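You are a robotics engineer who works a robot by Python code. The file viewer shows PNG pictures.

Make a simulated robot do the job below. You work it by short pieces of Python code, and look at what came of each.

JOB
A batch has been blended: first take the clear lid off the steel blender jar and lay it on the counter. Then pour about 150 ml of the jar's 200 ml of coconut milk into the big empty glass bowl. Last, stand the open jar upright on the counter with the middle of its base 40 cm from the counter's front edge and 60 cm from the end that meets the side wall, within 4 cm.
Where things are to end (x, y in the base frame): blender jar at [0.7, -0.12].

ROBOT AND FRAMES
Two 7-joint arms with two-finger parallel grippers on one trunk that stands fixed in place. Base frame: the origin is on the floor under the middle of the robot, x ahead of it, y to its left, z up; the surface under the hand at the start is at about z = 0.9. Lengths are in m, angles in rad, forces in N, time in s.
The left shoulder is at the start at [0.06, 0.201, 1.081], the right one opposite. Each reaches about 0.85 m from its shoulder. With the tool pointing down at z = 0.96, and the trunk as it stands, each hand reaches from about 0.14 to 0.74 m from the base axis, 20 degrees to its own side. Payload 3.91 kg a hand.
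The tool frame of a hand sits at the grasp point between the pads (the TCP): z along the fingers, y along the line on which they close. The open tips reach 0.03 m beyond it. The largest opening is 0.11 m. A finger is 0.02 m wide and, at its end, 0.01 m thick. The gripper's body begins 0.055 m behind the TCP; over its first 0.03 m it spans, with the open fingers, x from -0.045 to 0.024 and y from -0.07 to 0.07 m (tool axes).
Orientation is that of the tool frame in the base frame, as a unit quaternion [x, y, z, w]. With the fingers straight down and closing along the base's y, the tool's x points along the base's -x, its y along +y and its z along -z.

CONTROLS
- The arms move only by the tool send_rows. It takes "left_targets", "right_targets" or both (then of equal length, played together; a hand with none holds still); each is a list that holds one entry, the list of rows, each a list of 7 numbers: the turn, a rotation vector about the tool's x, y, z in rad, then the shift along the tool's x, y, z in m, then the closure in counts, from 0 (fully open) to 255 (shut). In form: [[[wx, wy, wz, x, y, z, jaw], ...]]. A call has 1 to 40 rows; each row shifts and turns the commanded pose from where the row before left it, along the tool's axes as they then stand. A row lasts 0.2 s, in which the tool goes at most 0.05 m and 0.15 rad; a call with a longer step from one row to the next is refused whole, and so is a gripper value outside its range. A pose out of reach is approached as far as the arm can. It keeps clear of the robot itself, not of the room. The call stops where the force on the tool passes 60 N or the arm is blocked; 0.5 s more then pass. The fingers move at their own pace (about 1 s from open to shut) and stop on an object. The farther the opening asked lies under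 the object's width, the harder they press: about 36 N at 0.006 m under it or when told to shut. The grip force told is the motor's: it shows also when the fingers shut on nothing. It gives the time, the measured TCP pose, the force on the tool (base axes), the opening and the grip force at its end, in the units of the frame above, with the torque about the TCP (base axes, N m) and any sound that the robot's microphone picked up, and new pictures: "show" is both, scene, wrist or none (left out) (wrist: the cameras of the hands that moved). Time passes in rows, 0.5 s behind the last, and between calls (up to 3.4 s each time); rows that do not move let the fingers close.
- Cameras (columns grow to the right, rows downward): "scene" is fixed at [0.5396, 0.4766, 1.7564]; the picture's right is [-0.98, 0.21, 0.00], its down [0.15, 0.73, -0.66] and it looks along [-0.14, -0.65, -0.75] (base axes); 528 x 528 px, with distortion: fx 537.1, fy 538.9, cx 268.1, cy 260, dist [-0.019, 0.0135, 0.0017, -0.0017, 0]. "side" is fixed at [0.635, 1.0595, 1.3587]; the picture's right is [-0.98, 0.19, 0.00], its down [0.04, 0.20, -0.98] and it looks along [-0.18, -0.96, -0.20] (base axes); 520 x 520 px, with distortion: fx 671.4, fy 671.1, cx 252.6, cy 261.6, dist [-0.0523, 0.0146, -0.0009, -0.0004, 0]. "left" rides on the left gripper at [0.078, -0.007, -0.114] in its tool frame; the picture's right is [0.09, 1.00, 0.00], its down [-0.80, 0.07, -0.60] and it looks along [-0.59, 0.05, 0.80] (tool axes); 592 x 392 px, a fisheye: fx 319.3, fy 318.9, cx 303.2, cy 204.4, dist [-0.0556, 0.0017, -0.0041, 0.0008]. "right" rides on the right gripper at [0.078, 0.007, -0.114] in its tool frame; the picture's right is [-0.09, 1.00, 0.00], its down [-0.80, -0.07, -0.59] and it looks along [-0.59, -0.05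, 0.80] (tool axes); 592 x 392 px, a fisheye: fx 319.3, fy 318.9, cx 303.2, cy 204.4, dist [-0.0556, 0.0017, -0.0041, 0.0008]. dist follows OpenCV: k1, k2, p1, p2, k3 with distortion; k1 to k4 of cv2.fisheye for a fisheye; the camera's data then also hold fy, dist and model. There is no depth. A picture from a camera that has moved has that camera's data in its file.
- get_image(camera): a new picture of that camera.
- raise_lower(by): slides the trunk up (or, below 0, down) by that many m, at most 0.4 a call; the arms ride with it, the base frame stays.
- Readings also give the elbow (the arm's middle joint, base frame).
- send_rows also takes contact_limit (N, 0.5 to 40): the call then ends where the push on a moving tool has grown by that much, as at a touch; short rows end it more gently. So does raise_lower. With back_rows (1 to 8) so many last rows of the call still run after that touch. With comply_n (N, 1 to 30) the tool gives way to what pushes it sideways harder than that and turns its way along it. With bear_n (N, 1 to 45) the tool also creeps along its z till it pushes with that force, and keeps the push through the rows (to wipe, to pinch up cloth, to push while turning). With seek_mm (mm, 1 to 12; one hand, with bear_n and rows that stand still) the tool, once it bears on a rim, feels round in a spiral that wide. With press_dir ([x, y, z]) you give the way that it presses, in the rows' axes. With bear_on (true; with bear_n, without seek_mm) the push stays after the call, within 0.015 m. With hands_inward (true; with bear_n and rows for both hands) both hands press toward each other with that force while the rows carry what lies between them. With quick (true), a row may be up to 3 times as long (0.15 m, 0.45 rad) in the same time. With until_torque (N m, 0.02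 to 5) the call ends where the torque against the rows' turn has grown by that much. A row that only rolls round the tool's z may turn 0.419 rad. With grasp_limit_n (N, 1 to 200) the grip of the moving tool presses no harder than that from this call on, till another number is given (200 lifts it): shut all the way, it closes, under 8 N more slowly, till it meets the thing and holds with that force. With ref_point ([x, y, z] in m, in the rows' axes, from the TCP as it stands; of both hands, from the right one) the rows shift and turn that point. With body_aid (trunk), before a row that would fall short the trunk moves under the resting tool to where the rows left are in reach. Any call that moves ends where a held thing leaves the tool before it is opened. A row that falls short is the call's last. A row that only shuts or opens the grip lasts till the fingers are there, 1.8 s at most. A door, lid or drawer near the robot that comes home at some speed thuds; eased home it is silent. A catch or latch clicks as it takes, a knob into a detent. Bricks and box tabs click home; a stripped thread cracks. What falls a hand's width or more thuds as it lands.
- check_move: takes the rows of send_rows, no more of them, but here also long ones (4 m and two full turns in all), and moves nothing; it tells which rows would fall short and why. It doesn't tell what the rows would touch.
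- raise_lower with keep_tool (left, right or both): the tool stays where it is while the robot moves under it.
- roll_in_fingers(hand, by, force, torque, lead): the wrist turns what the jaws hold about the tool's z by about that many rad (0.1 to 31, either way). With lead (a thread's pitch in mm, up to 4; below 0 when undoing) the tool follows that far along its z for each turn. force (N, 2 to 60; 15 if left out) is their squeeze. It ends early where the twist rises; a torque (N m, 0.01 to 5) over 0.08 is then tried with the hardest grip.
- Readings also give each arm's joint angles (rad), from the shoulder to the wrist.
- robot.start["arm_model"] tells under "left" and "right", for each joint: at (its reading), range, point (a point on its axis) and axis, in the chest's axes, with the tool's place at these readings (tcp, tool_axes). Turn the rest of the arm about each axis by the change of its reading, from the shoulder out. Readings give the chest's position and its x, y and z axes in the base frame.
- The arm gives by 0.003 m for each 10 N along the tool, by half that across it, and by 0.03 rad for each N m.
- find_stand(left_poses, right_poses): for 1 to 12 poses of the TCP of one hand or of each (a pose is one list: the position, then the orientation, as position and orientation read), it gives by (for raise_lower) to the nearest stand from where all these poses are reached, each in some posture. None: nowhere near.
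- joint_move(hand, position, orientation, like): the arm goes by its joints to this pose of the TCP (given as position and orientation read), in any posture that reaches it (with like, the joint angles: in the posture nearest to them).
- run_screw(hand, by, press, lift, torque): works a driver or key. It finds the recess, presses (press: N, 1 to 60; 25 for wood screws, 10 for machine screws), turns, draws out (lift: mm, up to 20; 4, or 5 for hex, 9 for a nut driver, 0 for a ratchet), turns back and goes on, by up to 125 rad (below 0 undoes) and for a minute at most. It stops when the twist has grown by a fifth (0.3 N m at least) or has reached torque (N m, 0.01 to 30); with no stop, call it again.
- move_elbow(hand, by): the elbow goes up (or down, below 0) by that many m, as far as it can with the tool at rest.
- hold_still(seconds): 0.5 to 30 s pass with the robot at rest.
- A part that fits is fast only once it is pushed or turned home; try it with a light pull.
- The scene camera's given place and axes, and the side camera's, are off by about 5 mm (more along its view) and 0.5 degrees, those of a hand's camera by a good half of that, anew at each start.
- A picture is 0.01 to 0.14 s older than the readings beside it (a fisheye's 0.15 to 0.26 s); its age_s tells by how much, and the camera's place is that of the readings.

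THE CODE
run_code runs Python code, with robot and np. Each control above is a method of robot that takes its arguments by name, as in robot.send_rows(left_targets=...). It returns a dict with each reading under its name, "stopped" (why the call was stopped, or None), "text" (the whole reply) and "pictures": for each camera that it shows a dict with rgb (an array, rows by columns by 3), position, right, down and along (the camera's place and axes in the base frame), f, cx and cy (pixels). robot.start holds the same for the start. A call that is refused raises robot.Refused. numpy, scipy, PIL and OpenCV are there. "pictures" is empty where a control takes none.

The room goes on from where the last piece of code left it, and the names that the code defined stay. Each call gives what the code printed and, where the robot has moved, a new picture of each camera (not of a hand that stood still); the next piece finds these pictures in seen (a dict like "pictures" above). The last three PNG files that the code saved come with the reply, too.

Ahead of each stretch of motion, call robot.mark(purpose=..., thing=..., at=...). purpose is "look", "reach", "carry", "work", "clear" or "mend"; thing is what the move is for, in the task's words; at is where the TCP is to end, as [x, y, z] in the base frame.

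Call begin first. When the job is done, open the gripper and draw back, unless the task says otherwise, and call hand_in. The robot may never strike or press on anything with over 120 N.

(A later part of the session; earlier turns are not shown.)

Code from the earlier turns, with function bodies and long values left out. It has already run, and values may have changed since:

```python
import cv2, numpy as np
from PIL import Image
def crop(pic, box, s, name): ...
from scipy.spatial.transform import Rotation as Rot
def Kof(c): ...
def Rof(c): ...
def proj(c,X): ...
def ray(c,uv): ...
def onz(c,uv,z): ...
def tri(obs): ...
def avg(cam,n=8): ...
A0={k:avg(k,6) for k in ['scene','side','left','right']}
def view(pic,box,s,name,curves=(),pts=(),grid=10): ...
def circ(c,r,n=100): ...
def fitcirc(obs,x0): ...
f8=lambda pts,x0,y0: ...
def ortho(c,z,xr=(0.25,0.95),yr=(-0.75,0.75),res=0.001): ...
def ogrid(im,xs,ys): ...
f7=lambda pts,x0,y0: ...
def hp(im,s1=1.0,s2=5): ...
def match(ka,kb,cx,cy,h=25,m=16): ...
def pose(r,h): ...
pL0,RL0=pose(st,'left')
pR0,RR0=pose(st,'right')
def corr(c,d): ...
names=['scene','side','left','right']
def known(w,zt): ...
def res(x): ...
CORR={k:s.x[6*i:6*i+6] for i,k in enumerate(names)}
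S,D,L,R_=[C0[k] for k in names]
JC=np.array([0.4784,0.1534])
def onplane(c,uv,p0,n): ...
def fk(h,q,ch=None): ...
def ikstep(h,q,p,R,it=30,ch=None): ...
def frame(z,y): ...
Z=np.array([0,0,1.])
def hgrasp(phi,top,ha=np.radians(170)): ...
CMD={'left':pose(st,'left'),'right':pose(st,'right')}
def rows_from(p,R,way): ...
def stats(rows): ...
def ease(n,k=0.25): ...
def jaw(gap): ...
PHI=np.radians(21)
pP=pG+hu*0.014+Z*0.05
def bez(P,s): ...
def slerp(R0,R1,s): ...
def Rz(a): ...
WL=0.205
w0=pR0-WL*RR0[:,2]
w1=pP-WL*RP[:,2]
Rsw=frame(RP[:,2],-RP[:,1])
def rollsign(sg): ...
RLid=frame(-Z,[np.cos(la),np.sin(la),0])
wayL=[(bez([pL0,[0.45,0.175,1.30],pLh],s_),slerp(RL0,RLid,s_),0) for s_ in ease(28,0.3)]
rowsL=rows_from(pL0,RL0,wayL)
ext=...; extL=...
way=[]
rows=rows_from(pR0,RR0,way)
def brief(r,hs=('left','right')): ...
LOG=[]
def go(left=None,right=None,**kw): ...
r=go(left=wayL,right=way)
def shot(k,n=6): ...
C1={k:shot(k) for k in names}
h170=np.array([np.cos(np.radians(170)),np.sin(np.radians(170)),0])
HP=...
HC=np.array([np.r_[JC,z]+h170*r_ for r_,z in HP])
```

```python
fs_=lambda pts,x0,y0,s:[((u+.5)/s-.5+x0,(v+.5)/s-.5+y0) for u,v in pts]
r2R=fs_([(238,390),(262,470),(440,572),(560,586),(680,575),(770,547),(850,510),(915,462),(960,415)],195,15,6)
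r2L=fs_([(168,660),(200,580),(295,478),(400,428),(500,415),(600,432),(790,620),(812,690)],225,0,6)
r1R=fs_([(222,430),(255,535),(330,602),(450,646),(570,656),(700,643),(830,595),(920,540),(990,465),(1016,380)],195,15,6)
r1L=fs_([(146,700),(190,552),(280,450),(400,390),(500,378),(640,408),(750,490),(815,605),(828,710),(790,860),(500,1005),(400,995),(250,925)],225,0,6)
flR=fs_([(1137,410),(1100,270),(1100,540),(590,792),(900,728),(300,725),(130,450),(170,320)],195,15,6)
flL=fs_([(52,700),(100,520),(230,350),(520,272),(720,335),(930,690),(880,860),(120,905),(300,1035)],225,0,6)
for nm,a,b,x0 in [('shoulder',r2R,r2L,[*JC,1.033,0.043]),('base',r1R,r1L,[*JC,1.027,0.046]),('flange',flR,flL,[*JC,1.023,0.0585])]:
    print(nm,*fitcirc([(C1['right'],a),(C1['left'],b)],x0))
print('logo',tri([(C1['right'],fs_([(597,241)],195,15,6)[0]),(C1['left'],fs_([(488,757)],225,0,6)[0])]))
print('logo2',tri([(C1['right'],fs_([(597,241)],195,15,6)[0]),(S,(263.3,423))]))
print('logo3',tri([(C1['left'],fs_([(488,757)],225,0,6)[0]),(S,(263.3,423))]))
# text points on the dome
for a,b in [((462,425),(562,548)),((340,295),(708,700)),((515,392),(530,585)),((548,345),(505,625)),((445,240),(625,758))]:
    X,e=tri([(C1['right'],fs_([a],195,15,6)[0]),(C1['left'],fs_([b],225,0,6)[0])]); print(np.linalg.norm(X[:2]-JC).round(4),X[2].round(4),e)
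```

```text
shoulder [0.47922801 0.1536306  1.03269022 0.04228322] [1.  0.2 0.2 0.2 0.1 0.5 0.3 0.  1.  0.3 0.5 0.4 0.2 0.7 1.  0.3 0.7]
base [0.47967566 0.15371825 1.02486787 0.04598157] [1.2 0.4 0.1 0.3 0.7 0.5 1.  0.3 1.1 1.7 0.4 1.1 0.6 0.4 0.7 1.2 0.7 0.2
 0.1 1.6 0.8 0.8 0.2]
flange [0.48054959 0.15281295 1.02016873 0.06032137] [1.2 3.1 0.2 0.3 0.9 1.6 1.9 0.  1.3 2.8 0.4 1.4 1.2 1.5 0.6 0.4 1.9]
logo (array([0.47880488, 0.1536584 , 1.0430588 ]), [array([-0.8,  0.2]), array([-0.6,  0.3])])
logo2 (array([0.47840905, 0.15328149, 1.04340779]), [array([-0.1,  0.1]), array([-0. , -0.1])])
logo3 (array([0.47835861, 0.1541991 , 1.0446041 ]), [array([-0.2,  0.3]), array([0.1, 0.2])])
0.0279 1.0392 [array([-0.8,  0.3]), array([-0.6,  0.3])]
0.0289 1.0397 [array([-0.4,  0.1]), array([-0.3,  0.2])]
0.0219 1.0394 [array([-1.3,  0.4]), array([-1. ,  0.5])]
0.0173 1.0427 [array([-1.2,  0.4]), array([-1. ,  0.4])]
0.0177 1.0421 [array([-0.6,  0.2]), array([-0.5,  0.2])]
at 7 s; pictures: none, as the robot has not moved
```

```python
JC=np.array([0.4786,0.1535])
def line(a,b,n,j0,j1,k=0.3,via=None):
    return [((bez([a[0],via,b[0]],s) if via is not None else a[0]+(b[0]-a[0])*s),slerp(a[1],b[1],s),j0+(j1-j0)*s) for s in ease(n,k)]
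pG,RG=hgrasp(PHI,1); pGc=pG+np.array([0.0,0.0,-0.001])
offL=np.array([-0.0013,0.0016,0.002]); RLc=Rot.from_rotvec(np.radians([0.28,0.17,0])).as_matrix()@RLid
pL1=np.r_[JC,1.064]-offL
wR=line(CMD['right'],(pGc,RG),9,jaw(0.05),jaw(0.034))
wL=line(CMD['left'],(pL1,RLc),9,0,jaw(0.104),via=np.r_[JC,1.12]-offL)
print(robot.check_move(right_targets=[rows_from(*CMD['right'],wR)],left_targets=[rows_from(*CMD['left'],wL)])['text'])
robot.mark(purpose='reach',thing='blender jar handle and clear lid',at=[float(v) for v in pG])
r=go(left=wL,right=wR)
C2={k:shot(k,4) for k in ['left','right','side']}
view(C2['right'],(190,0,400,250),4,'a.png',[circ([*JC,1.023],0.0587),circ([*JC,1.0255],0.046),HC],[[*JC,1.0433]])
view(C2['left'],(170,50,450,260),4,'b.png',[circ([*JC,1.023],0.0587),circ([*JC,1.0255],0.046)],[[*JC,1.0433]])
view(C2['side'],(190,300,370,430),6,'c.png')
```

```text
every row is in reach
t 10.1 stopped None chest [0.0017, 0.0012, 1.0796]
left [0.4789 0.1512 1.0614] err mm [-1.  -0.7 -0.6] deg [ 0.03  0.11 -0.02] F [0.7, 0.0, 0.4] T [0.0, 0.04, 0.0] gap 0.104 grip 0.0 q [-0.246, 0.478, 0.028, 1.564, -0.379, 1.225, -0.065]
right [0.3876 0.1692 1.0051] err mm [-1.2 -0.1  0.9] deg [-0.26  0.46 -0.09] F [-1.7, -0.8, 0.4] T [0.0, -0.01, 0.0] gap 0.034 grip 0.1 q [-1.454, 1.124, -0.307, 1.716, -1.33, 1.052, -0.749]
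at 10 s; pictures: scene, right, left, side, a.png, b.png, c.png
```

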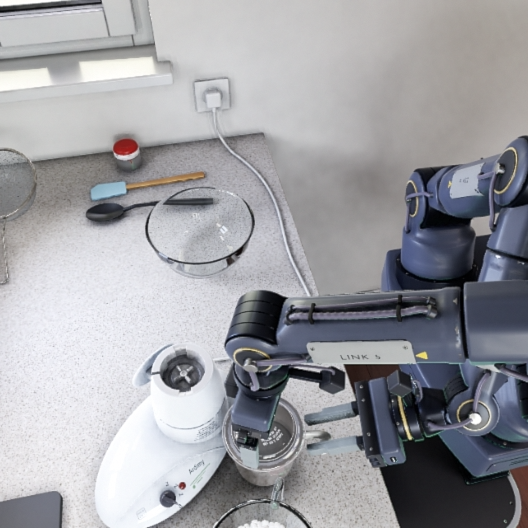

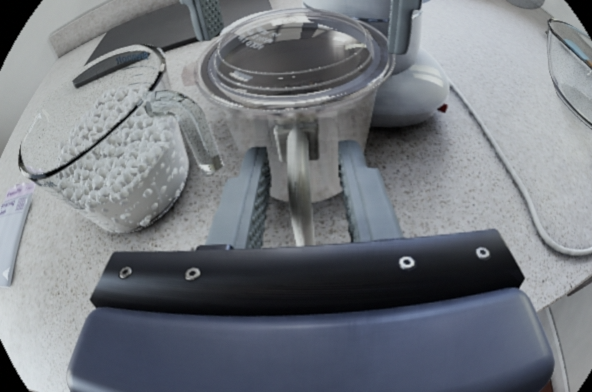

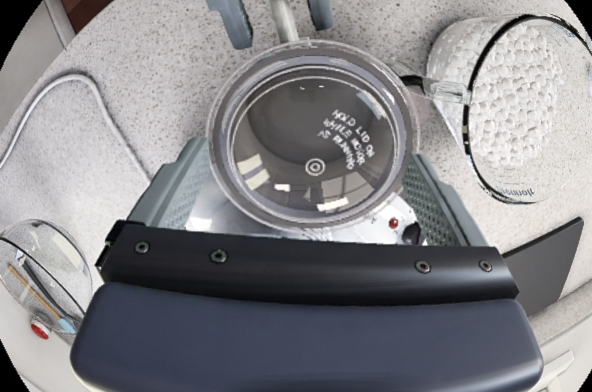

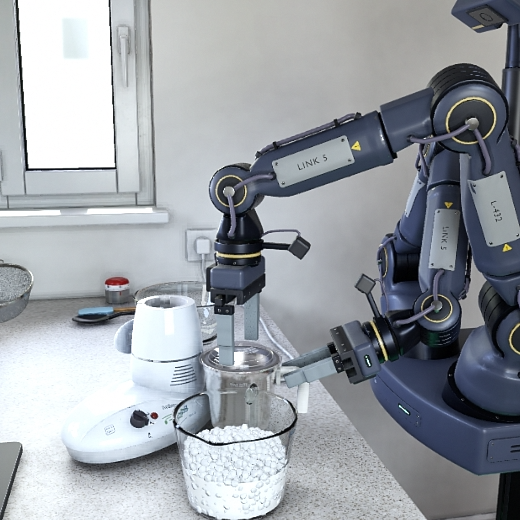

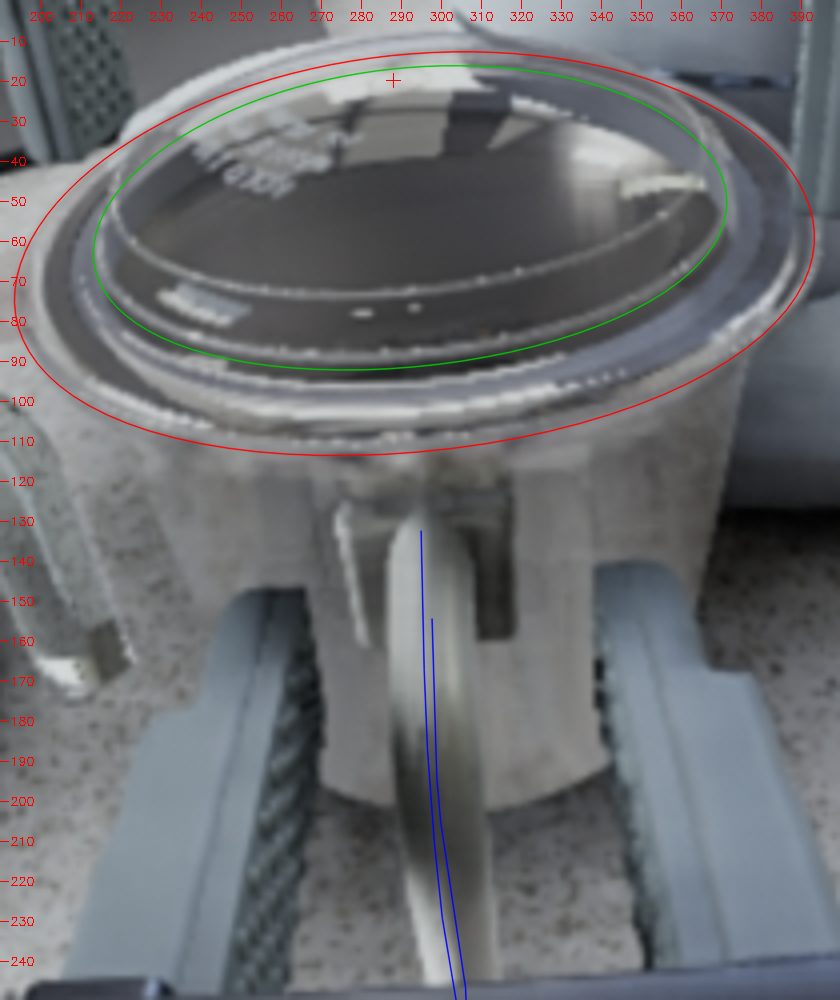

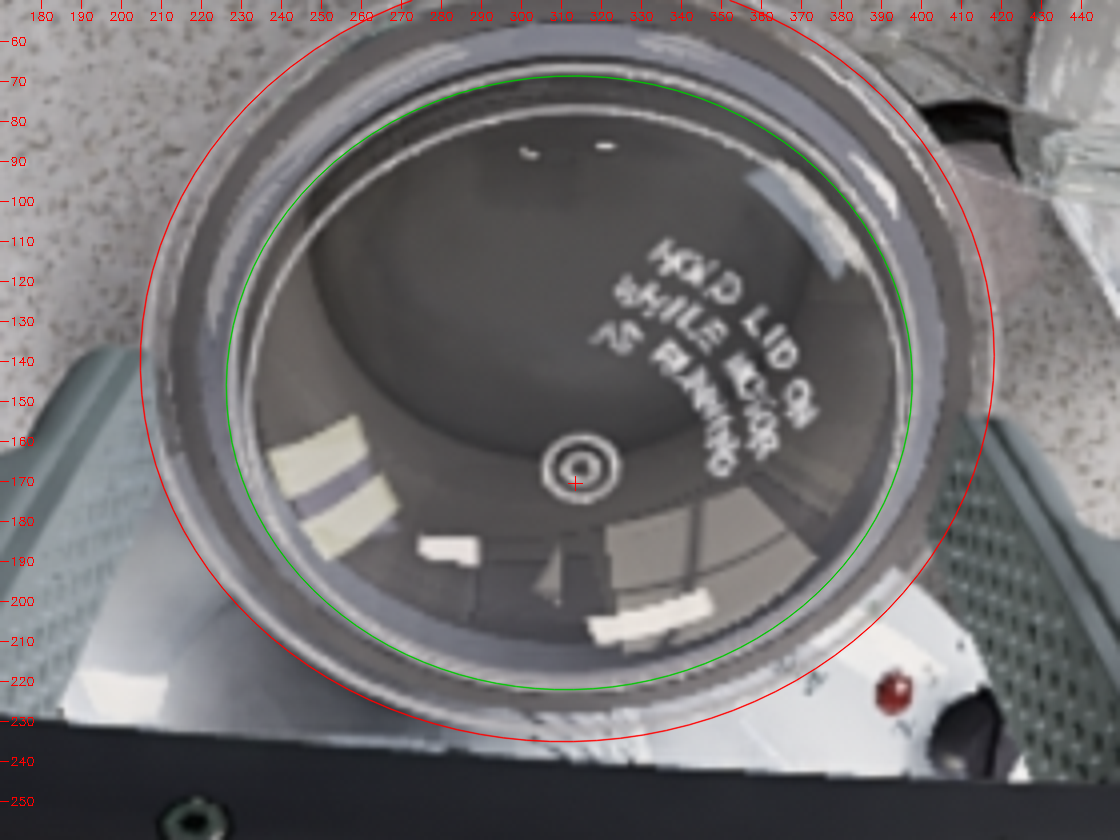

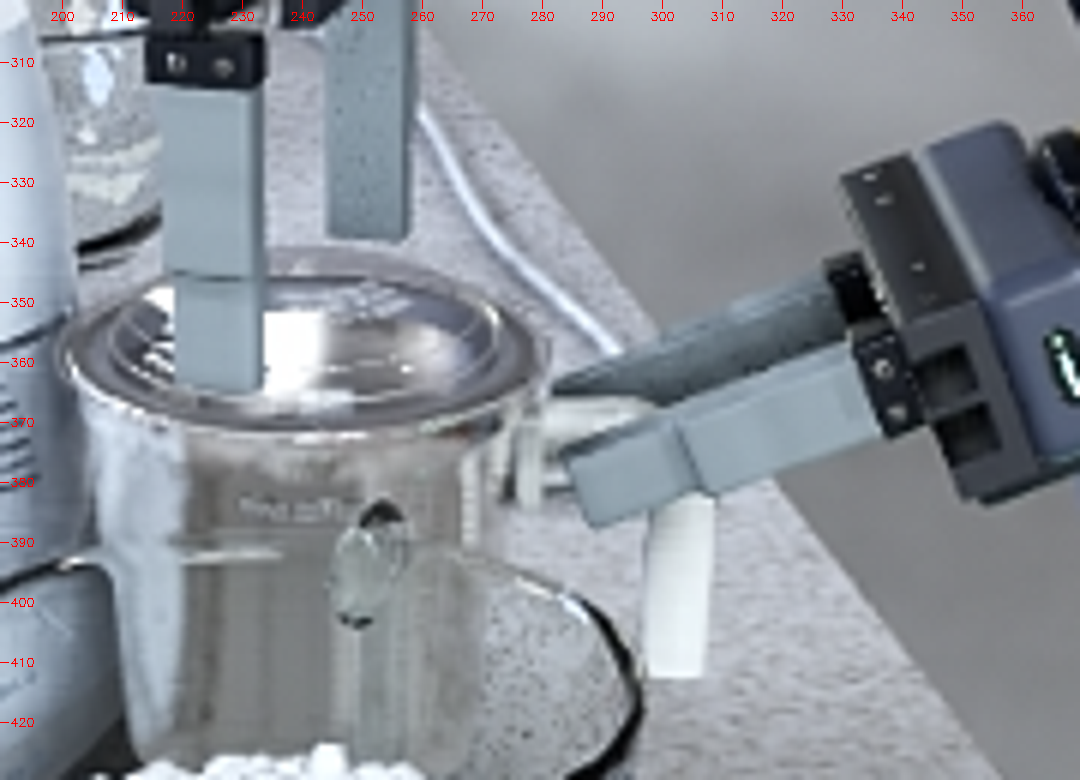

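```python
# camera mount in the tool frame, from the start
MOUNT={}
for h,(p_,Q_) in (('left',(pL0,RL0)),('right',(pR0,RR0))):
    MOUNT[h]=(Q_.T@(A0[h]['position']-p_),Q_.T@Rof(A0[h]).T)
def toolof(h,c):
    Q=Rof(c).T@MOUNT[h][1].T; return c['position']-Q@MOUNT[h][0],Q
def now(h):
    return toolof(h,robot.get_image(camera=h)['pictures'][h])
for h in ('left','right'):
    p_,Q_=now(h); print(h,p_.round(4),np.degrees(Rot.from_matrix(Q_@CMD[h][1].T).as_rotvec()).round(2),'reading',pose(r,h)[0], 'seen',toolof(h,seen[h])[0].round(4))
p_,Q_=now('right')
print(proj(C2['right'],[p_+Q_@[0.009,y,0.03] for y in(-0.017,0,0.017)]))
for uv,z in [((297.3,150),1.001),((300,200),1.001),((304.2,240),0.985)]:
    X=onz(C2['right'],uv,z)[0]; print((Q_.T@(X-p_)).round(4))
p_,Q_=now('left')
X=onz(C2['left'],(314.8,166.6),1.0435)[0]; print('logo',X,(Q_.T@(X-p_)).round(4))
print(proj(C2['left'],[p_+Q_@[0.009,y,0.03] for y in(-0.052,0.052)]))
```

```text
left [0.4778 0.1516 1.0612] [0.08 0.12 0.03] reading [0.4789 0.1512 1.0614] seen [0.4778 0.1516 1.0612]
right [0.3885 0.1665 1.0059] [-0.33  0.53 -0.06] reading [0.3876 0.1692 1.0051] seen [0.3885 0.1665 1.0059]
[[266.85212419 146.46660962]
 [301.4999544  143.63818078]
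 [336.46762327 141.34974056]]
[ 0.0061 -0.0023  0.0291]
[-0.0045 -0.0017  0.002 ]
[-0.0236 -0.0014 -0.0029]
logo [0.47676958 0.15484484 1.0435    ] [0.0023 0.0023 0.0177]
[[208.45238081 136.77779492]
 [409.05627909 152.79120265]]
at 10 s; pictures: none, as the robot has not moved
```

```python
robot.mark(purpose='reach',thing='blender jar handle',at=[float(v) for v in pG])
pr,Qr=CMD['right']; pl_,Ql=CMD['left']
pr2=pr+Qr@[0,-0.002,0]+[0,0,-0.0005]; pl2=pl_+Ql@[0.0015,0.0022,0]
wR=[(pr2,Qr,jaw(0.028)),(pr2,Qr,jaw(0.02)),(pr2,Qr,jaw(0.014)),(pr2,Qr,255)]+[(pr2,Qr,255)]*3
wL=[(pl2,Ql,jaw(0.104))]*len(wR)
r=go(left=wL,right=wR)
for h in ('left','right'): print(h,now(h)[0].round(4))
C3={k:shot(k,4) for k in ['left','right','side']}
p_,Q_=now('left')
view(C3['right'],(190,0,400,250),4,'a.png',[circ([*JC,1.023],0.0587),circ([*JC,1.0255],0.046),HC],[[*JC,1.0433]])
view(C3['left'],(170,50,450,260),4,'b.png',[circ([*JC,1.023],0.0587),circ([*JC,1.0255],0.046)],[[*JC,1.0433],[*p_[:2],1.0433]])
```

```text
t 12.2 stopped None chest [0.0018, 0.0012, 1.0796]
left [0.4805 0.1538 1.0621] err mm [ 0.9 -0.7  0.1] deg [ 0.03  0.11 -0.02] F [-0.3, -0.8, 0.9] T [0.02, 0.0, 0.0] gap 0.104 grip 0.1 q [-0.241, 0.476, 0.026, 1.564, -0.379, 1.225, -0.07]
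right [0.3881 0.1716 1.0051] err mm [-1.1  0.3  1.4] deg [-0.18  0.3  -0.03] F [1.0, 0.1, 0.1] T [0.01, -0.06, -0.03] gap 0.0138 grip 35.8 q [-1.454, 1.129, -0.305, 1.707, -1.328, 1.056, -0.75]
left [0.4788 0.1541 1.0619]
right [0.39   0.1712 1.0047]
at 12 s; pictures: scene, right, side, a.png, b.png
```

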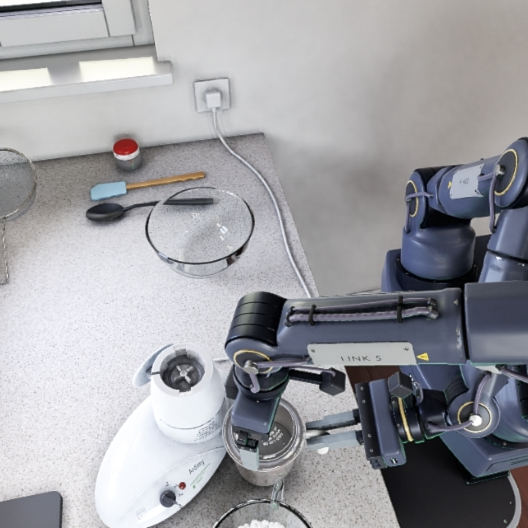

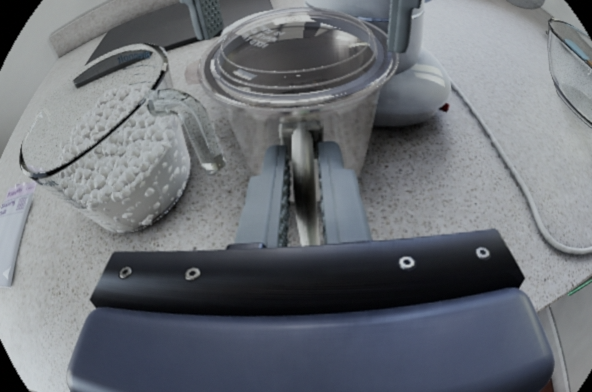

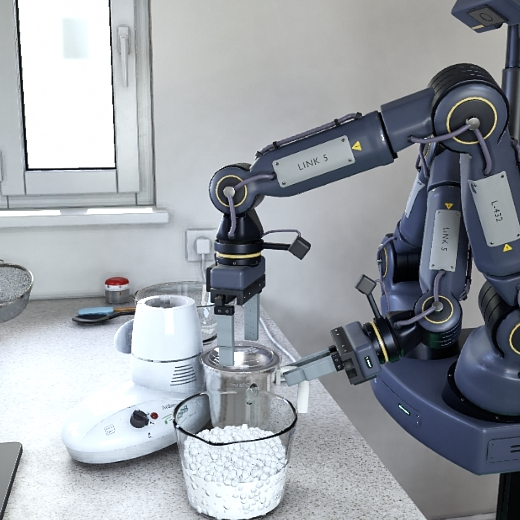

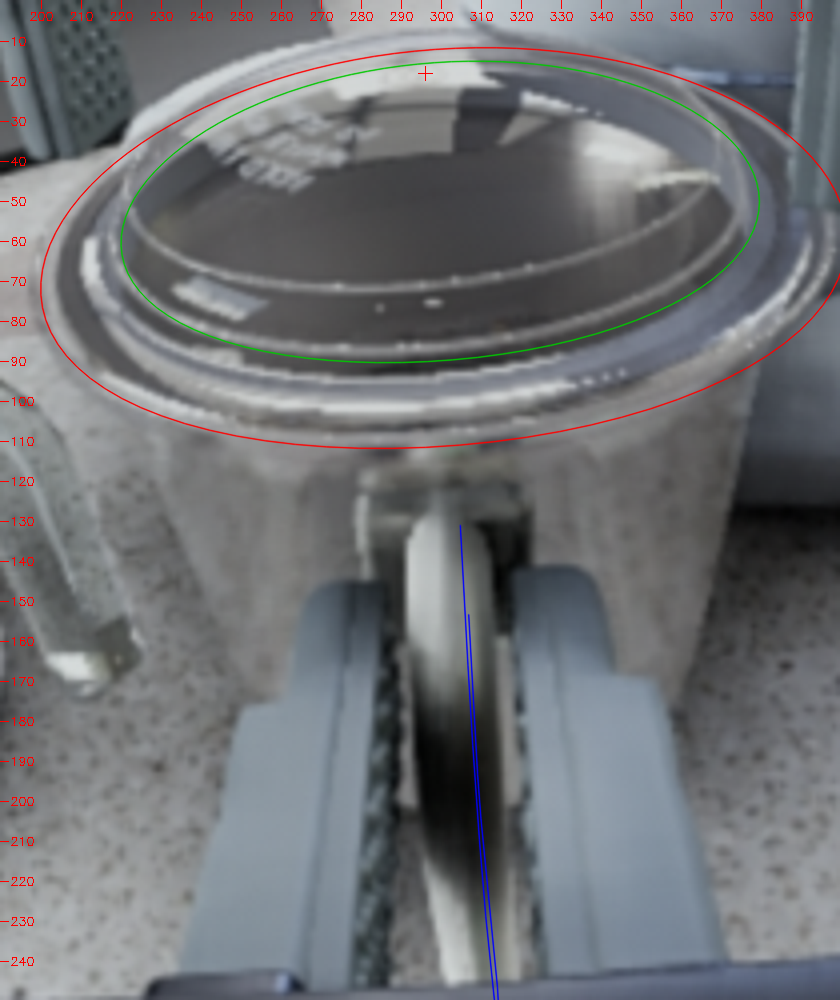

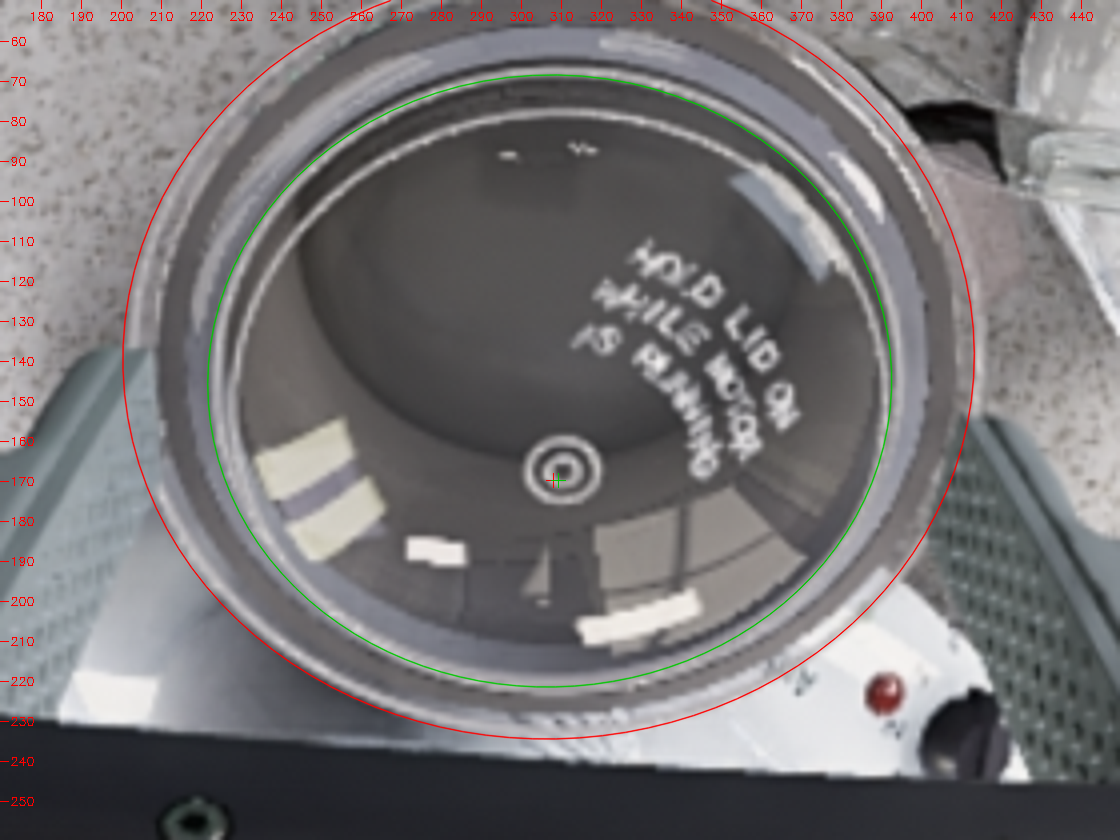

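```python
robot.mark(purpose='reach',thing='clear lid',at=[0.4786,0.1535,1.055])
pl_,Ql=CMD['left']; pl_=pl_+Ql@[0.0007,0.0003,0]
zc0=pl_[2]
r=go(left=[(pl_-Z*0.001*(i+1),Ql,jaw(0.104)) for i in range(11)],contact_limit=2.5)
print(r['text'][:400]); print(now('left')[0].round(4))
view(shot('side',4),(190,300,370,430),6,'c.png')
```

```text
t 14.5 stopped stopped in row 9 (left hand): the force on the tool changed by as much as was asked; the commanded pose now lies on the row's line, as far along as the tool got chest [0.0018, 0.0012, 1.0796]
left [0.4781 0.1554 1.056 ] err mm [0. 0. 0.] deg [0. 0. 0.] F [0.4, -0.8, 0.2] T [-0.01, 0.02, -0.01] gap 0.104 grip 0.1 q [-0.236, 0.478, 0.024, 1.58, -0.38, 1.206, -0.072]
right [0.3881 0.1717 1.0051] err mm [-1.1  0.4  1.4] deg [-0.18  0.3  -0.03] F [0.0, -0.8, -0.7] T [-0.01, -0.03, -0.02] gap 0.0138 grip 35.6 q [-1.454, 1.129, -0.305, 1.707, -1.328, 1.056, -0.75]
time: 14.5
left_position: [0.4781, 0.1554, 1.056]
left_orientation: [0.242, 0.97, 0.002, -0.003]
left_force: [0.4, -0.8, 0.2]
left_ft_torque: [-0.01, 0.02, -0.01]
left_finger_gap: 0.104
left_finger_force: 0.1
left_joint angles: [-0.236, 0.478, 0.024, 1.58, -0.38, 1.206, -0.072]
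left_elbow: [0.2121, 0.2698, 1.3734]
right_position: [0.3881, 0.1717, 1.0051]
right_orientation: [0.822, -0.071, 0.562, 0
[0.4775 0.1542 1.056 ]
at 14 s; pictures: scene, left, side, c.png
```

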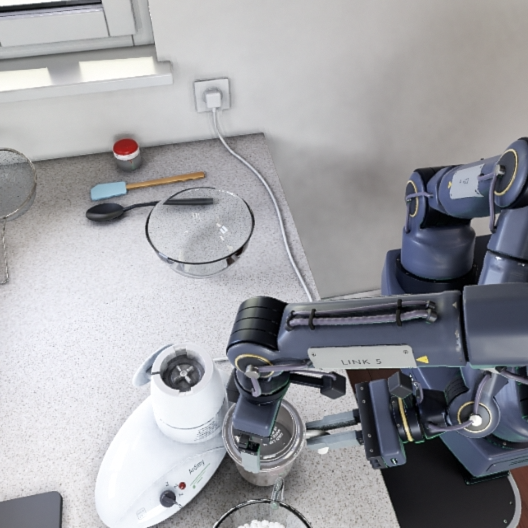

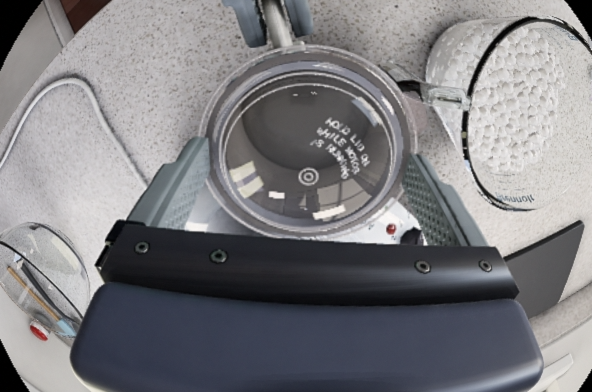

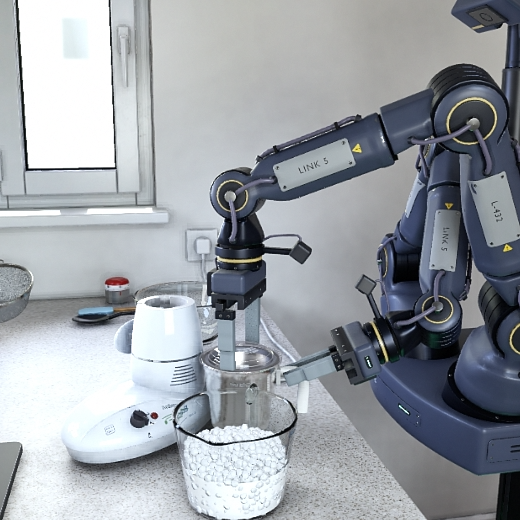

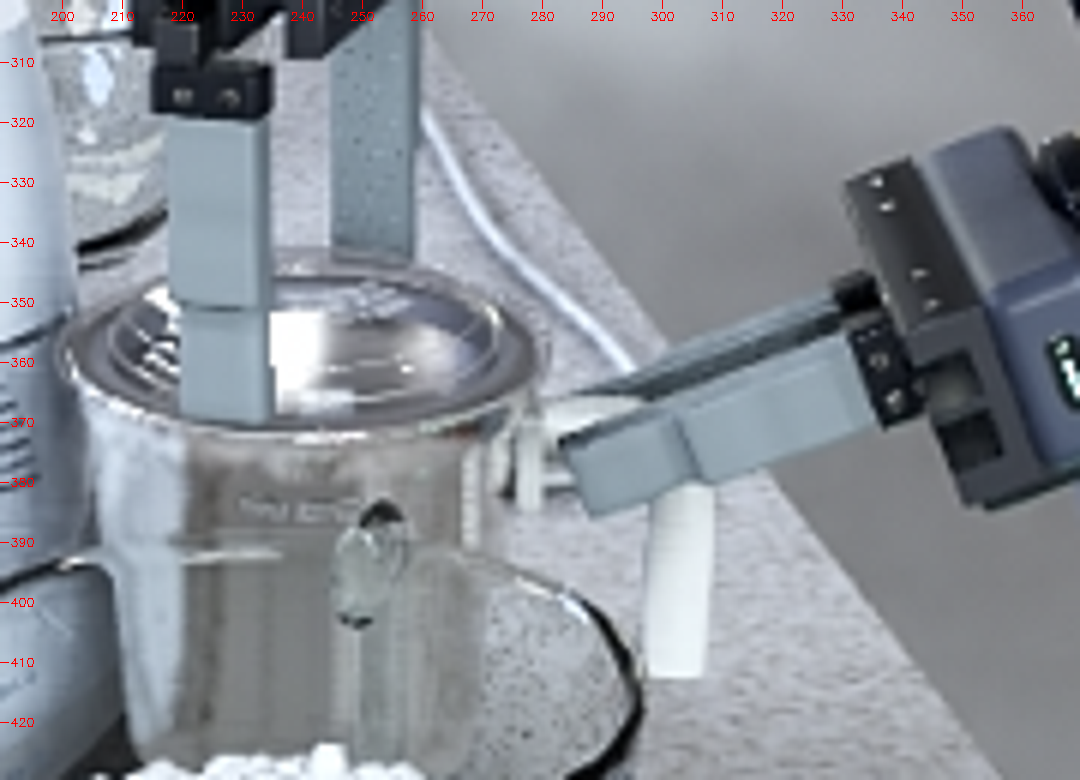

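```python
CMD['left']=(np.r_[pl_[:2],1.056],Ql)
robot.mark(purpose='reach',thing='clear lid',at=[0.4786,0.1535,1.056])
r=go(left=[(CMD['left'][0],Ql,255)],grasp_limit_n=14)
print(now('left')[0].round(4))
view(shot('left',4),(170,50,450,260),4,'b.png')
```

```text
t 15.9 stopped None chest [0.0015, 0.0011, 1.0797]
left [0.4785 0.1553 1.0575] err mm [-0.6  0.2  1.5] deg [ 0.03 -0.36  0.12] F [-0.9, -1.1, 5.0] T [-0.06, 0.03, 0.06] gap 0.0872 grip 10.5 q [-0.237, 0.473, 0.024, 1.581, -0.382, 1.206, -0.068]
right [0.3881 0.1717 1.0051] err mm [-1.1  0.4  1.4] deg [-0.18  0.3  -0.03] F [1.5, 0.6, 0.3] T [0.1, 0.2, 0.03] gap 0.0138 grip 35.7 q [-1.454, 1.129, -0.305, 1.707, -1.33, 1.056, -0.75]
[0.4777 0.1547 1.0581]
at 16 s; pictures: scene, left, side, b.png
```

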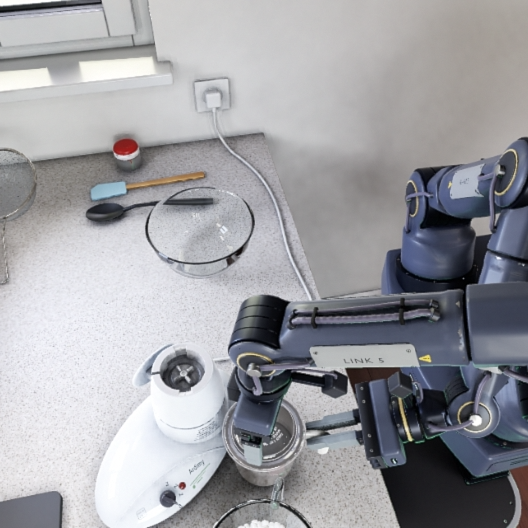

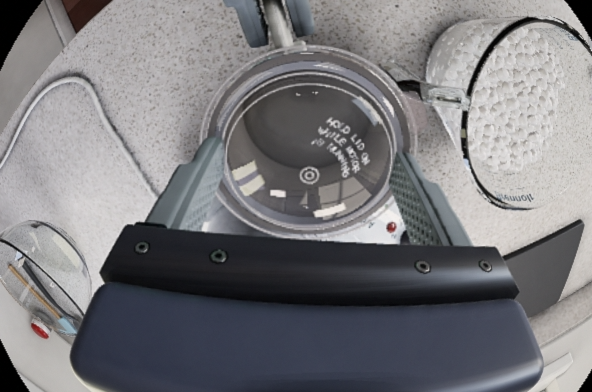

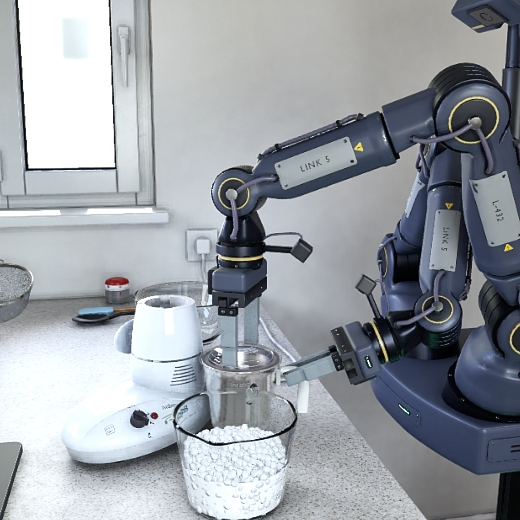

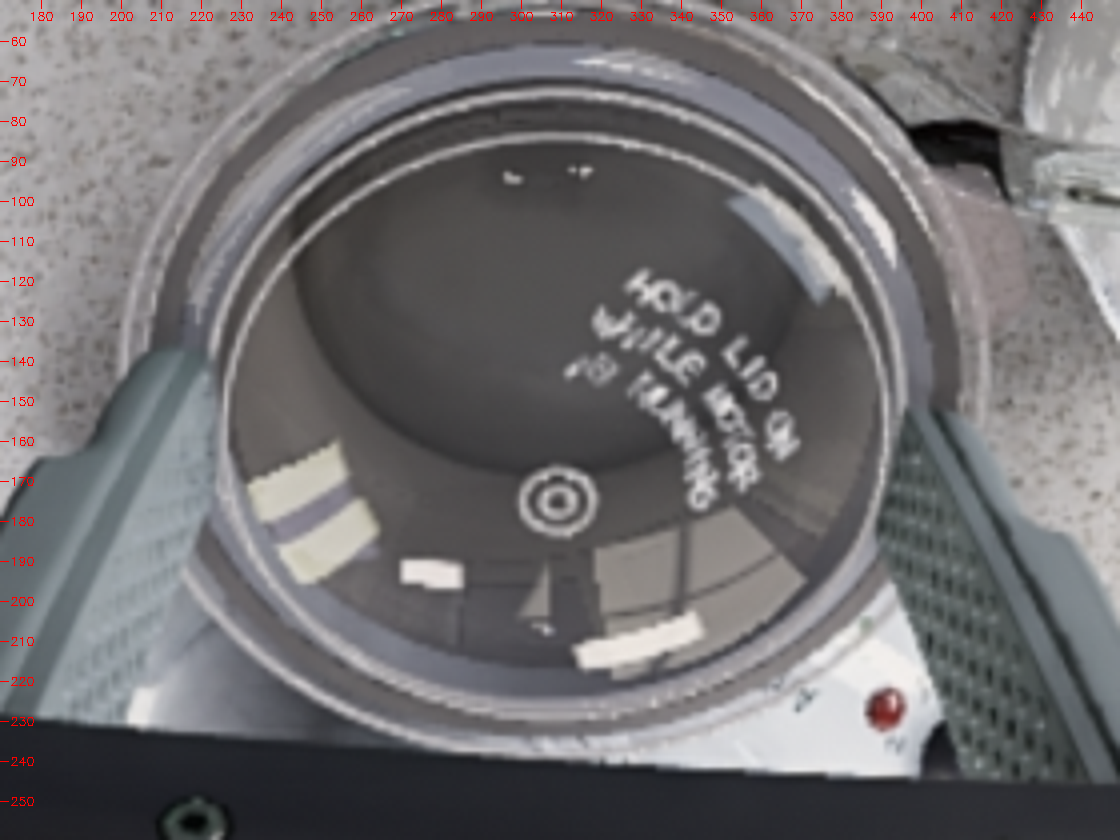

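```python
pl_,Ql=CMD['left']
robot.mark(purpose='carry',thing='clear lid',at=[0.4786,0.1535,1.085])
dz=np.cumsum([0.001,0.0015,0.002,0.002,0.0025,0.003,0.004,0.005,0.005,0.004])
r=go(left=[(pl_+Z*d,Ql,255) for d in dz])
print(r['text'][-300:])
view(shot('left',4),(170,40,450,260),4,'b.png')
view(shot('side',4),(190,300,370,430),6,'c.png')
view(shot('right',4),(170,0,430,160),4,'a.png')
```

```text
t 17.5 stopped stopped in row 7 (left hand): the held thing left the tool; the commanded pose is now the measured one chest [0.0015, 0.0013, 1.0797]
left [0.4769 0.1552 1.0675] err mm [0. 0. 0.] deg [0. 0. 0.] F [-1.4, -0.4, 4.8] T [-0.05, 0.06, 0.03] gap 0.0667 grip 2.4 q [-0.239, 0.464, 0.028, 1.566, -0.374, 1.23, -0.077]
right [0.3881 0.1718 1.0052] err mm [-1.1  0.5  1.5] deg [-0.18  0.36 -0.02] F [1.0, 0.1, 0.0] T [0.09, 0.02, 0.09] gap 0.0138 grip 36.5 q [-1.454, 1.129, -0.305, 1.709, -1.33, 1.054, -0.75]
l's z of: [3.142, -1.745]
trunk travel left (down, up): [-0.525, 0.065]
chest position: [0.0015, 0.0013, 1.0797]
chest axes: [[1.0, 0.0001, -0.0012], [-0.0001, 1.0, -0.0011], [0.0012, 0.0011, 1.0]]
stopped in row 7 (left hand): the held thing left the tool; the commanded pose is now the measured one
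at 22 s; pictures: scene, left, side, b.png, c.png, a.png
```

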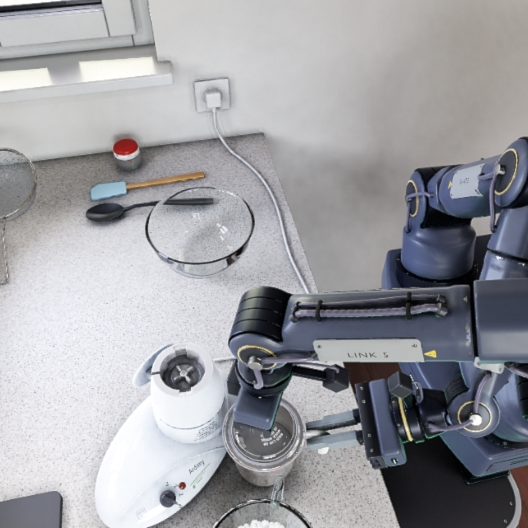

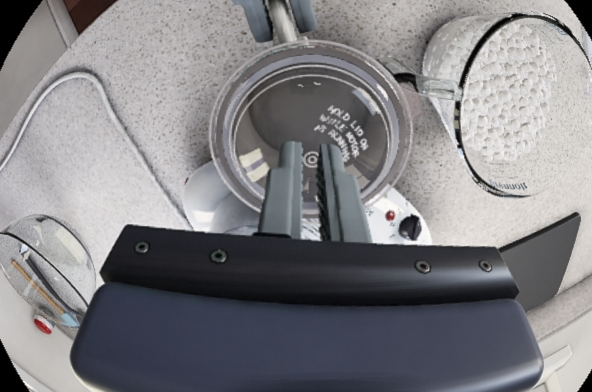

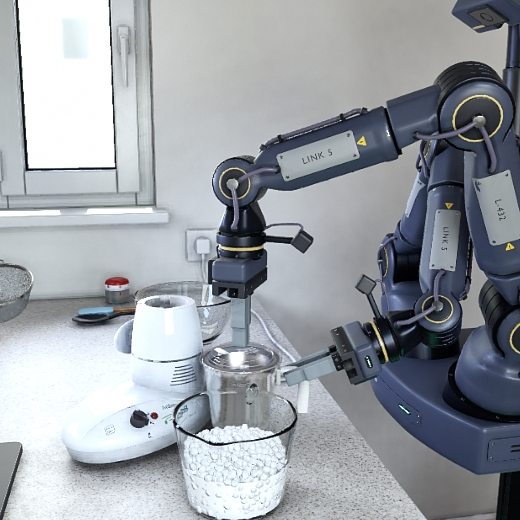

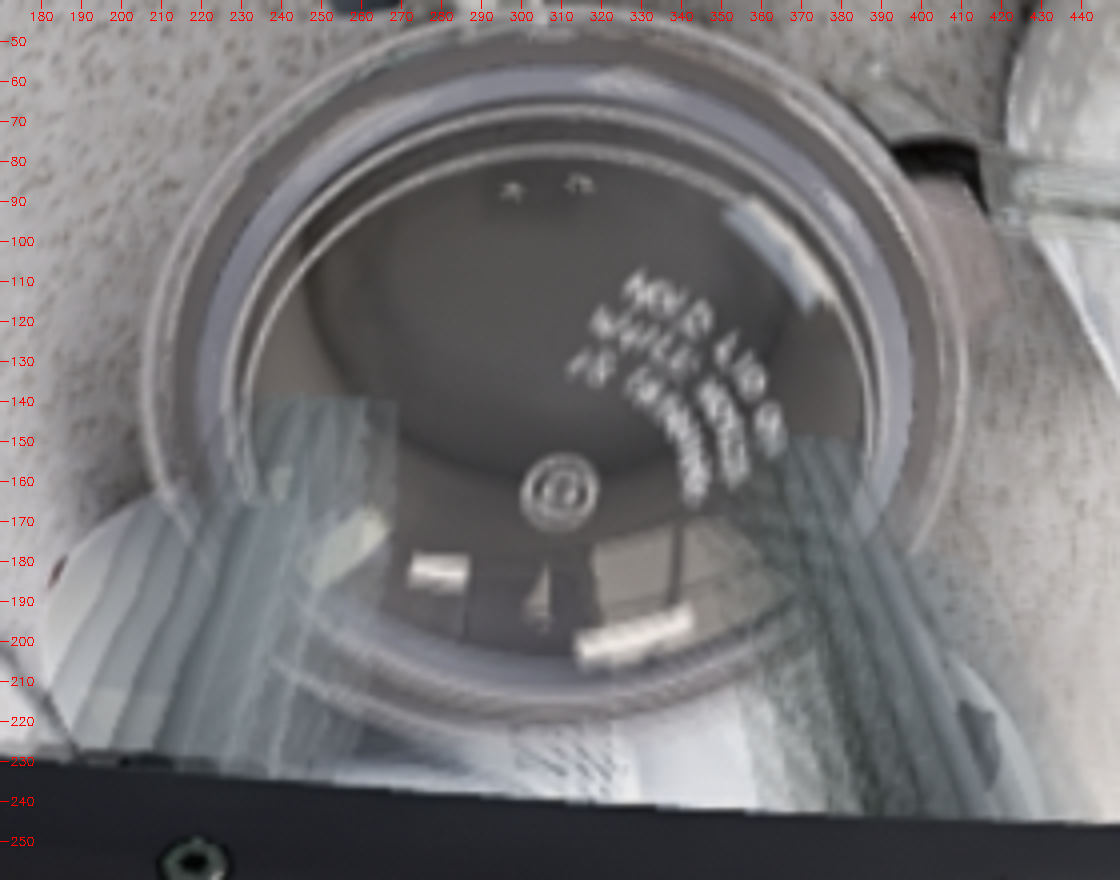

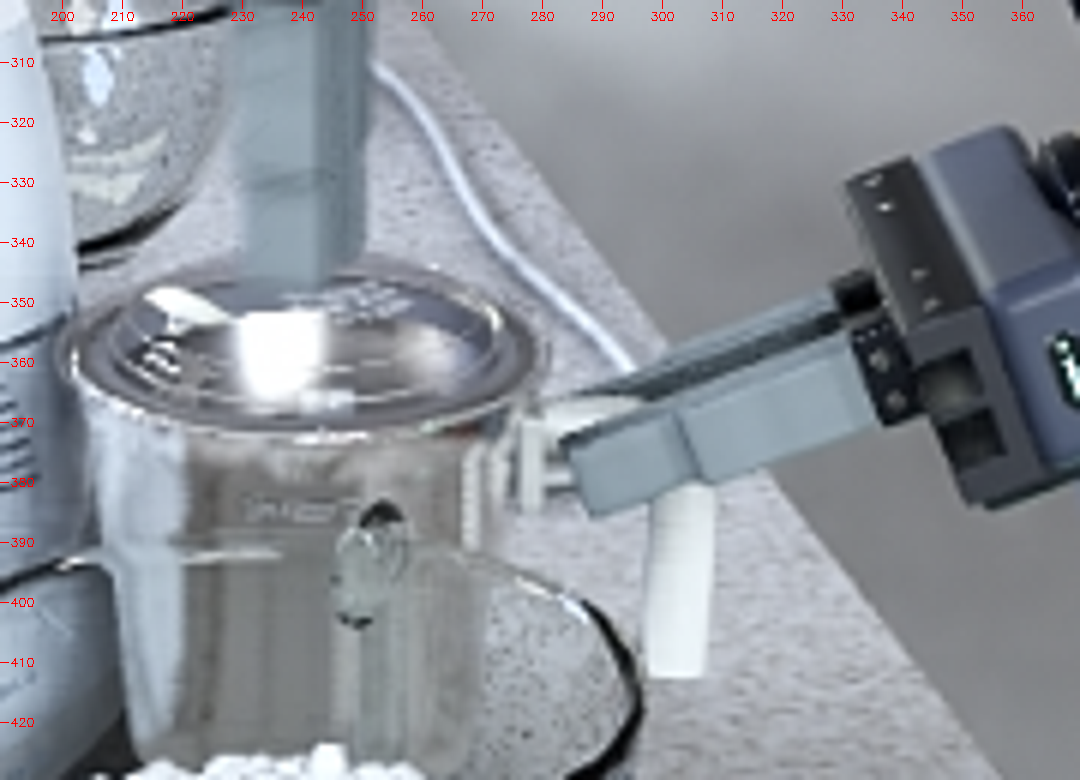

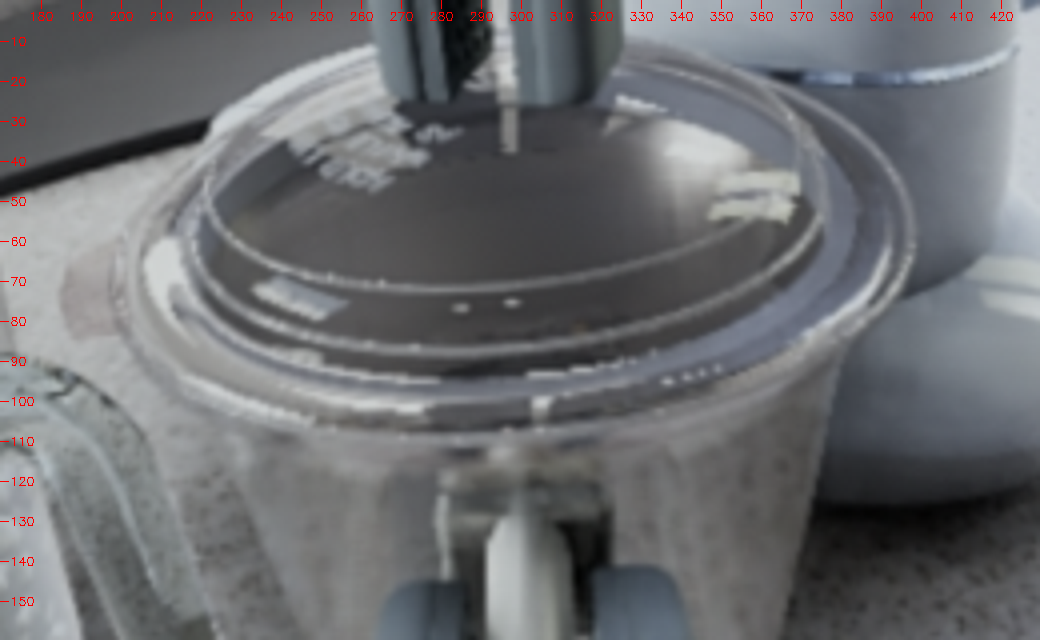

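```python
C4={k:shot(k,6) for k in names}
print(now('left')[0].round(4), now('right')[0].round(4))
print(LOG[-1]['text'])
def pairview(a,b,box,s,name):
    x0,y0,x1,y1=box
    ims=[Image.fromarray(p['rgb']).crop(box).resize(((x1-x0)*s,(y1-y0)*s),Image.BICUBIC) for p in (a,b)]
    Image.fromarray(np.vstack([np.array(i) for i in ims])).save(name)
pairview(C3['right'],C4['right'],(170,0,410,120),5,'a.png')
def orth2(c,z,half=0.08,res=0.0002,ctr=None):
    ctr=JC if ctr is None else ctr
    return ortho(c,z,(ctr[0]-half,ctr[0]+half),(ctr[1]-half,ctr[1]+half),res)[0]
Image.fromarray(np.hstack([orth2(C3['left'],1.025)[:800,:800],orth2(C4['left'],1.025)[:800,:800]])).save('b.png')
view(C4['right'],(175,45,245,115),14,'c.png')
```

```text
[0.4773 0.1539 1.0718] [0.3881 0.1698 1.005 ]
time: 17.5
left_position: [0.4769, 0.1552, 1.0675]
left_orientation: [0.242, 0.97, 0.0, 0.0]
left_force: [-1.4, -0.4, 4.8]
left_ft_torque: [-0.05, 0.06, 0.03]
left_finger_gap: 0.0667
left_finger_force: 2.4
left_joint angles: [-0.239, 0.464, 0.028, 1.566, -0.374, 1.23, -0.077]
left_elbow: [0.2071, 0.2715, 1.3778]
right_position: [0.3881, 0.1718, 1.0052]
right_orientation: [0.823, -0.071, 0.562, 0.051]
right_force: [1.0, 0.1, 0.0]
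right_ft_torque: [0.09, 0.02, 0.09]
right_finger_gap: 0.0138
right_finger_force: 36.5
right_joint angles: [-1.454, 1.129, -0.305, 1.709, -1.33, 1.054, -0.75]
right_elbow: [0.0979, 0.0373, 1.3186]
left joints allow a turn about the tool's z of: [3.142, -1.745]
trunk travel left (down, up): [-0.525, 0.065]
chest position: [0.0015, 0.0013, 1.0797]
chest axes: [[1.0, 0.0001, -0.0012], [-0.0001, 1.0, -0.0011], [0.0012, 0.0011, 1.0]]
stopped in row 7 (left hand): the held thing left the tool; the commanded pose is now the measured one
at 22 s; pictures: a.png, b.png, c.png
```

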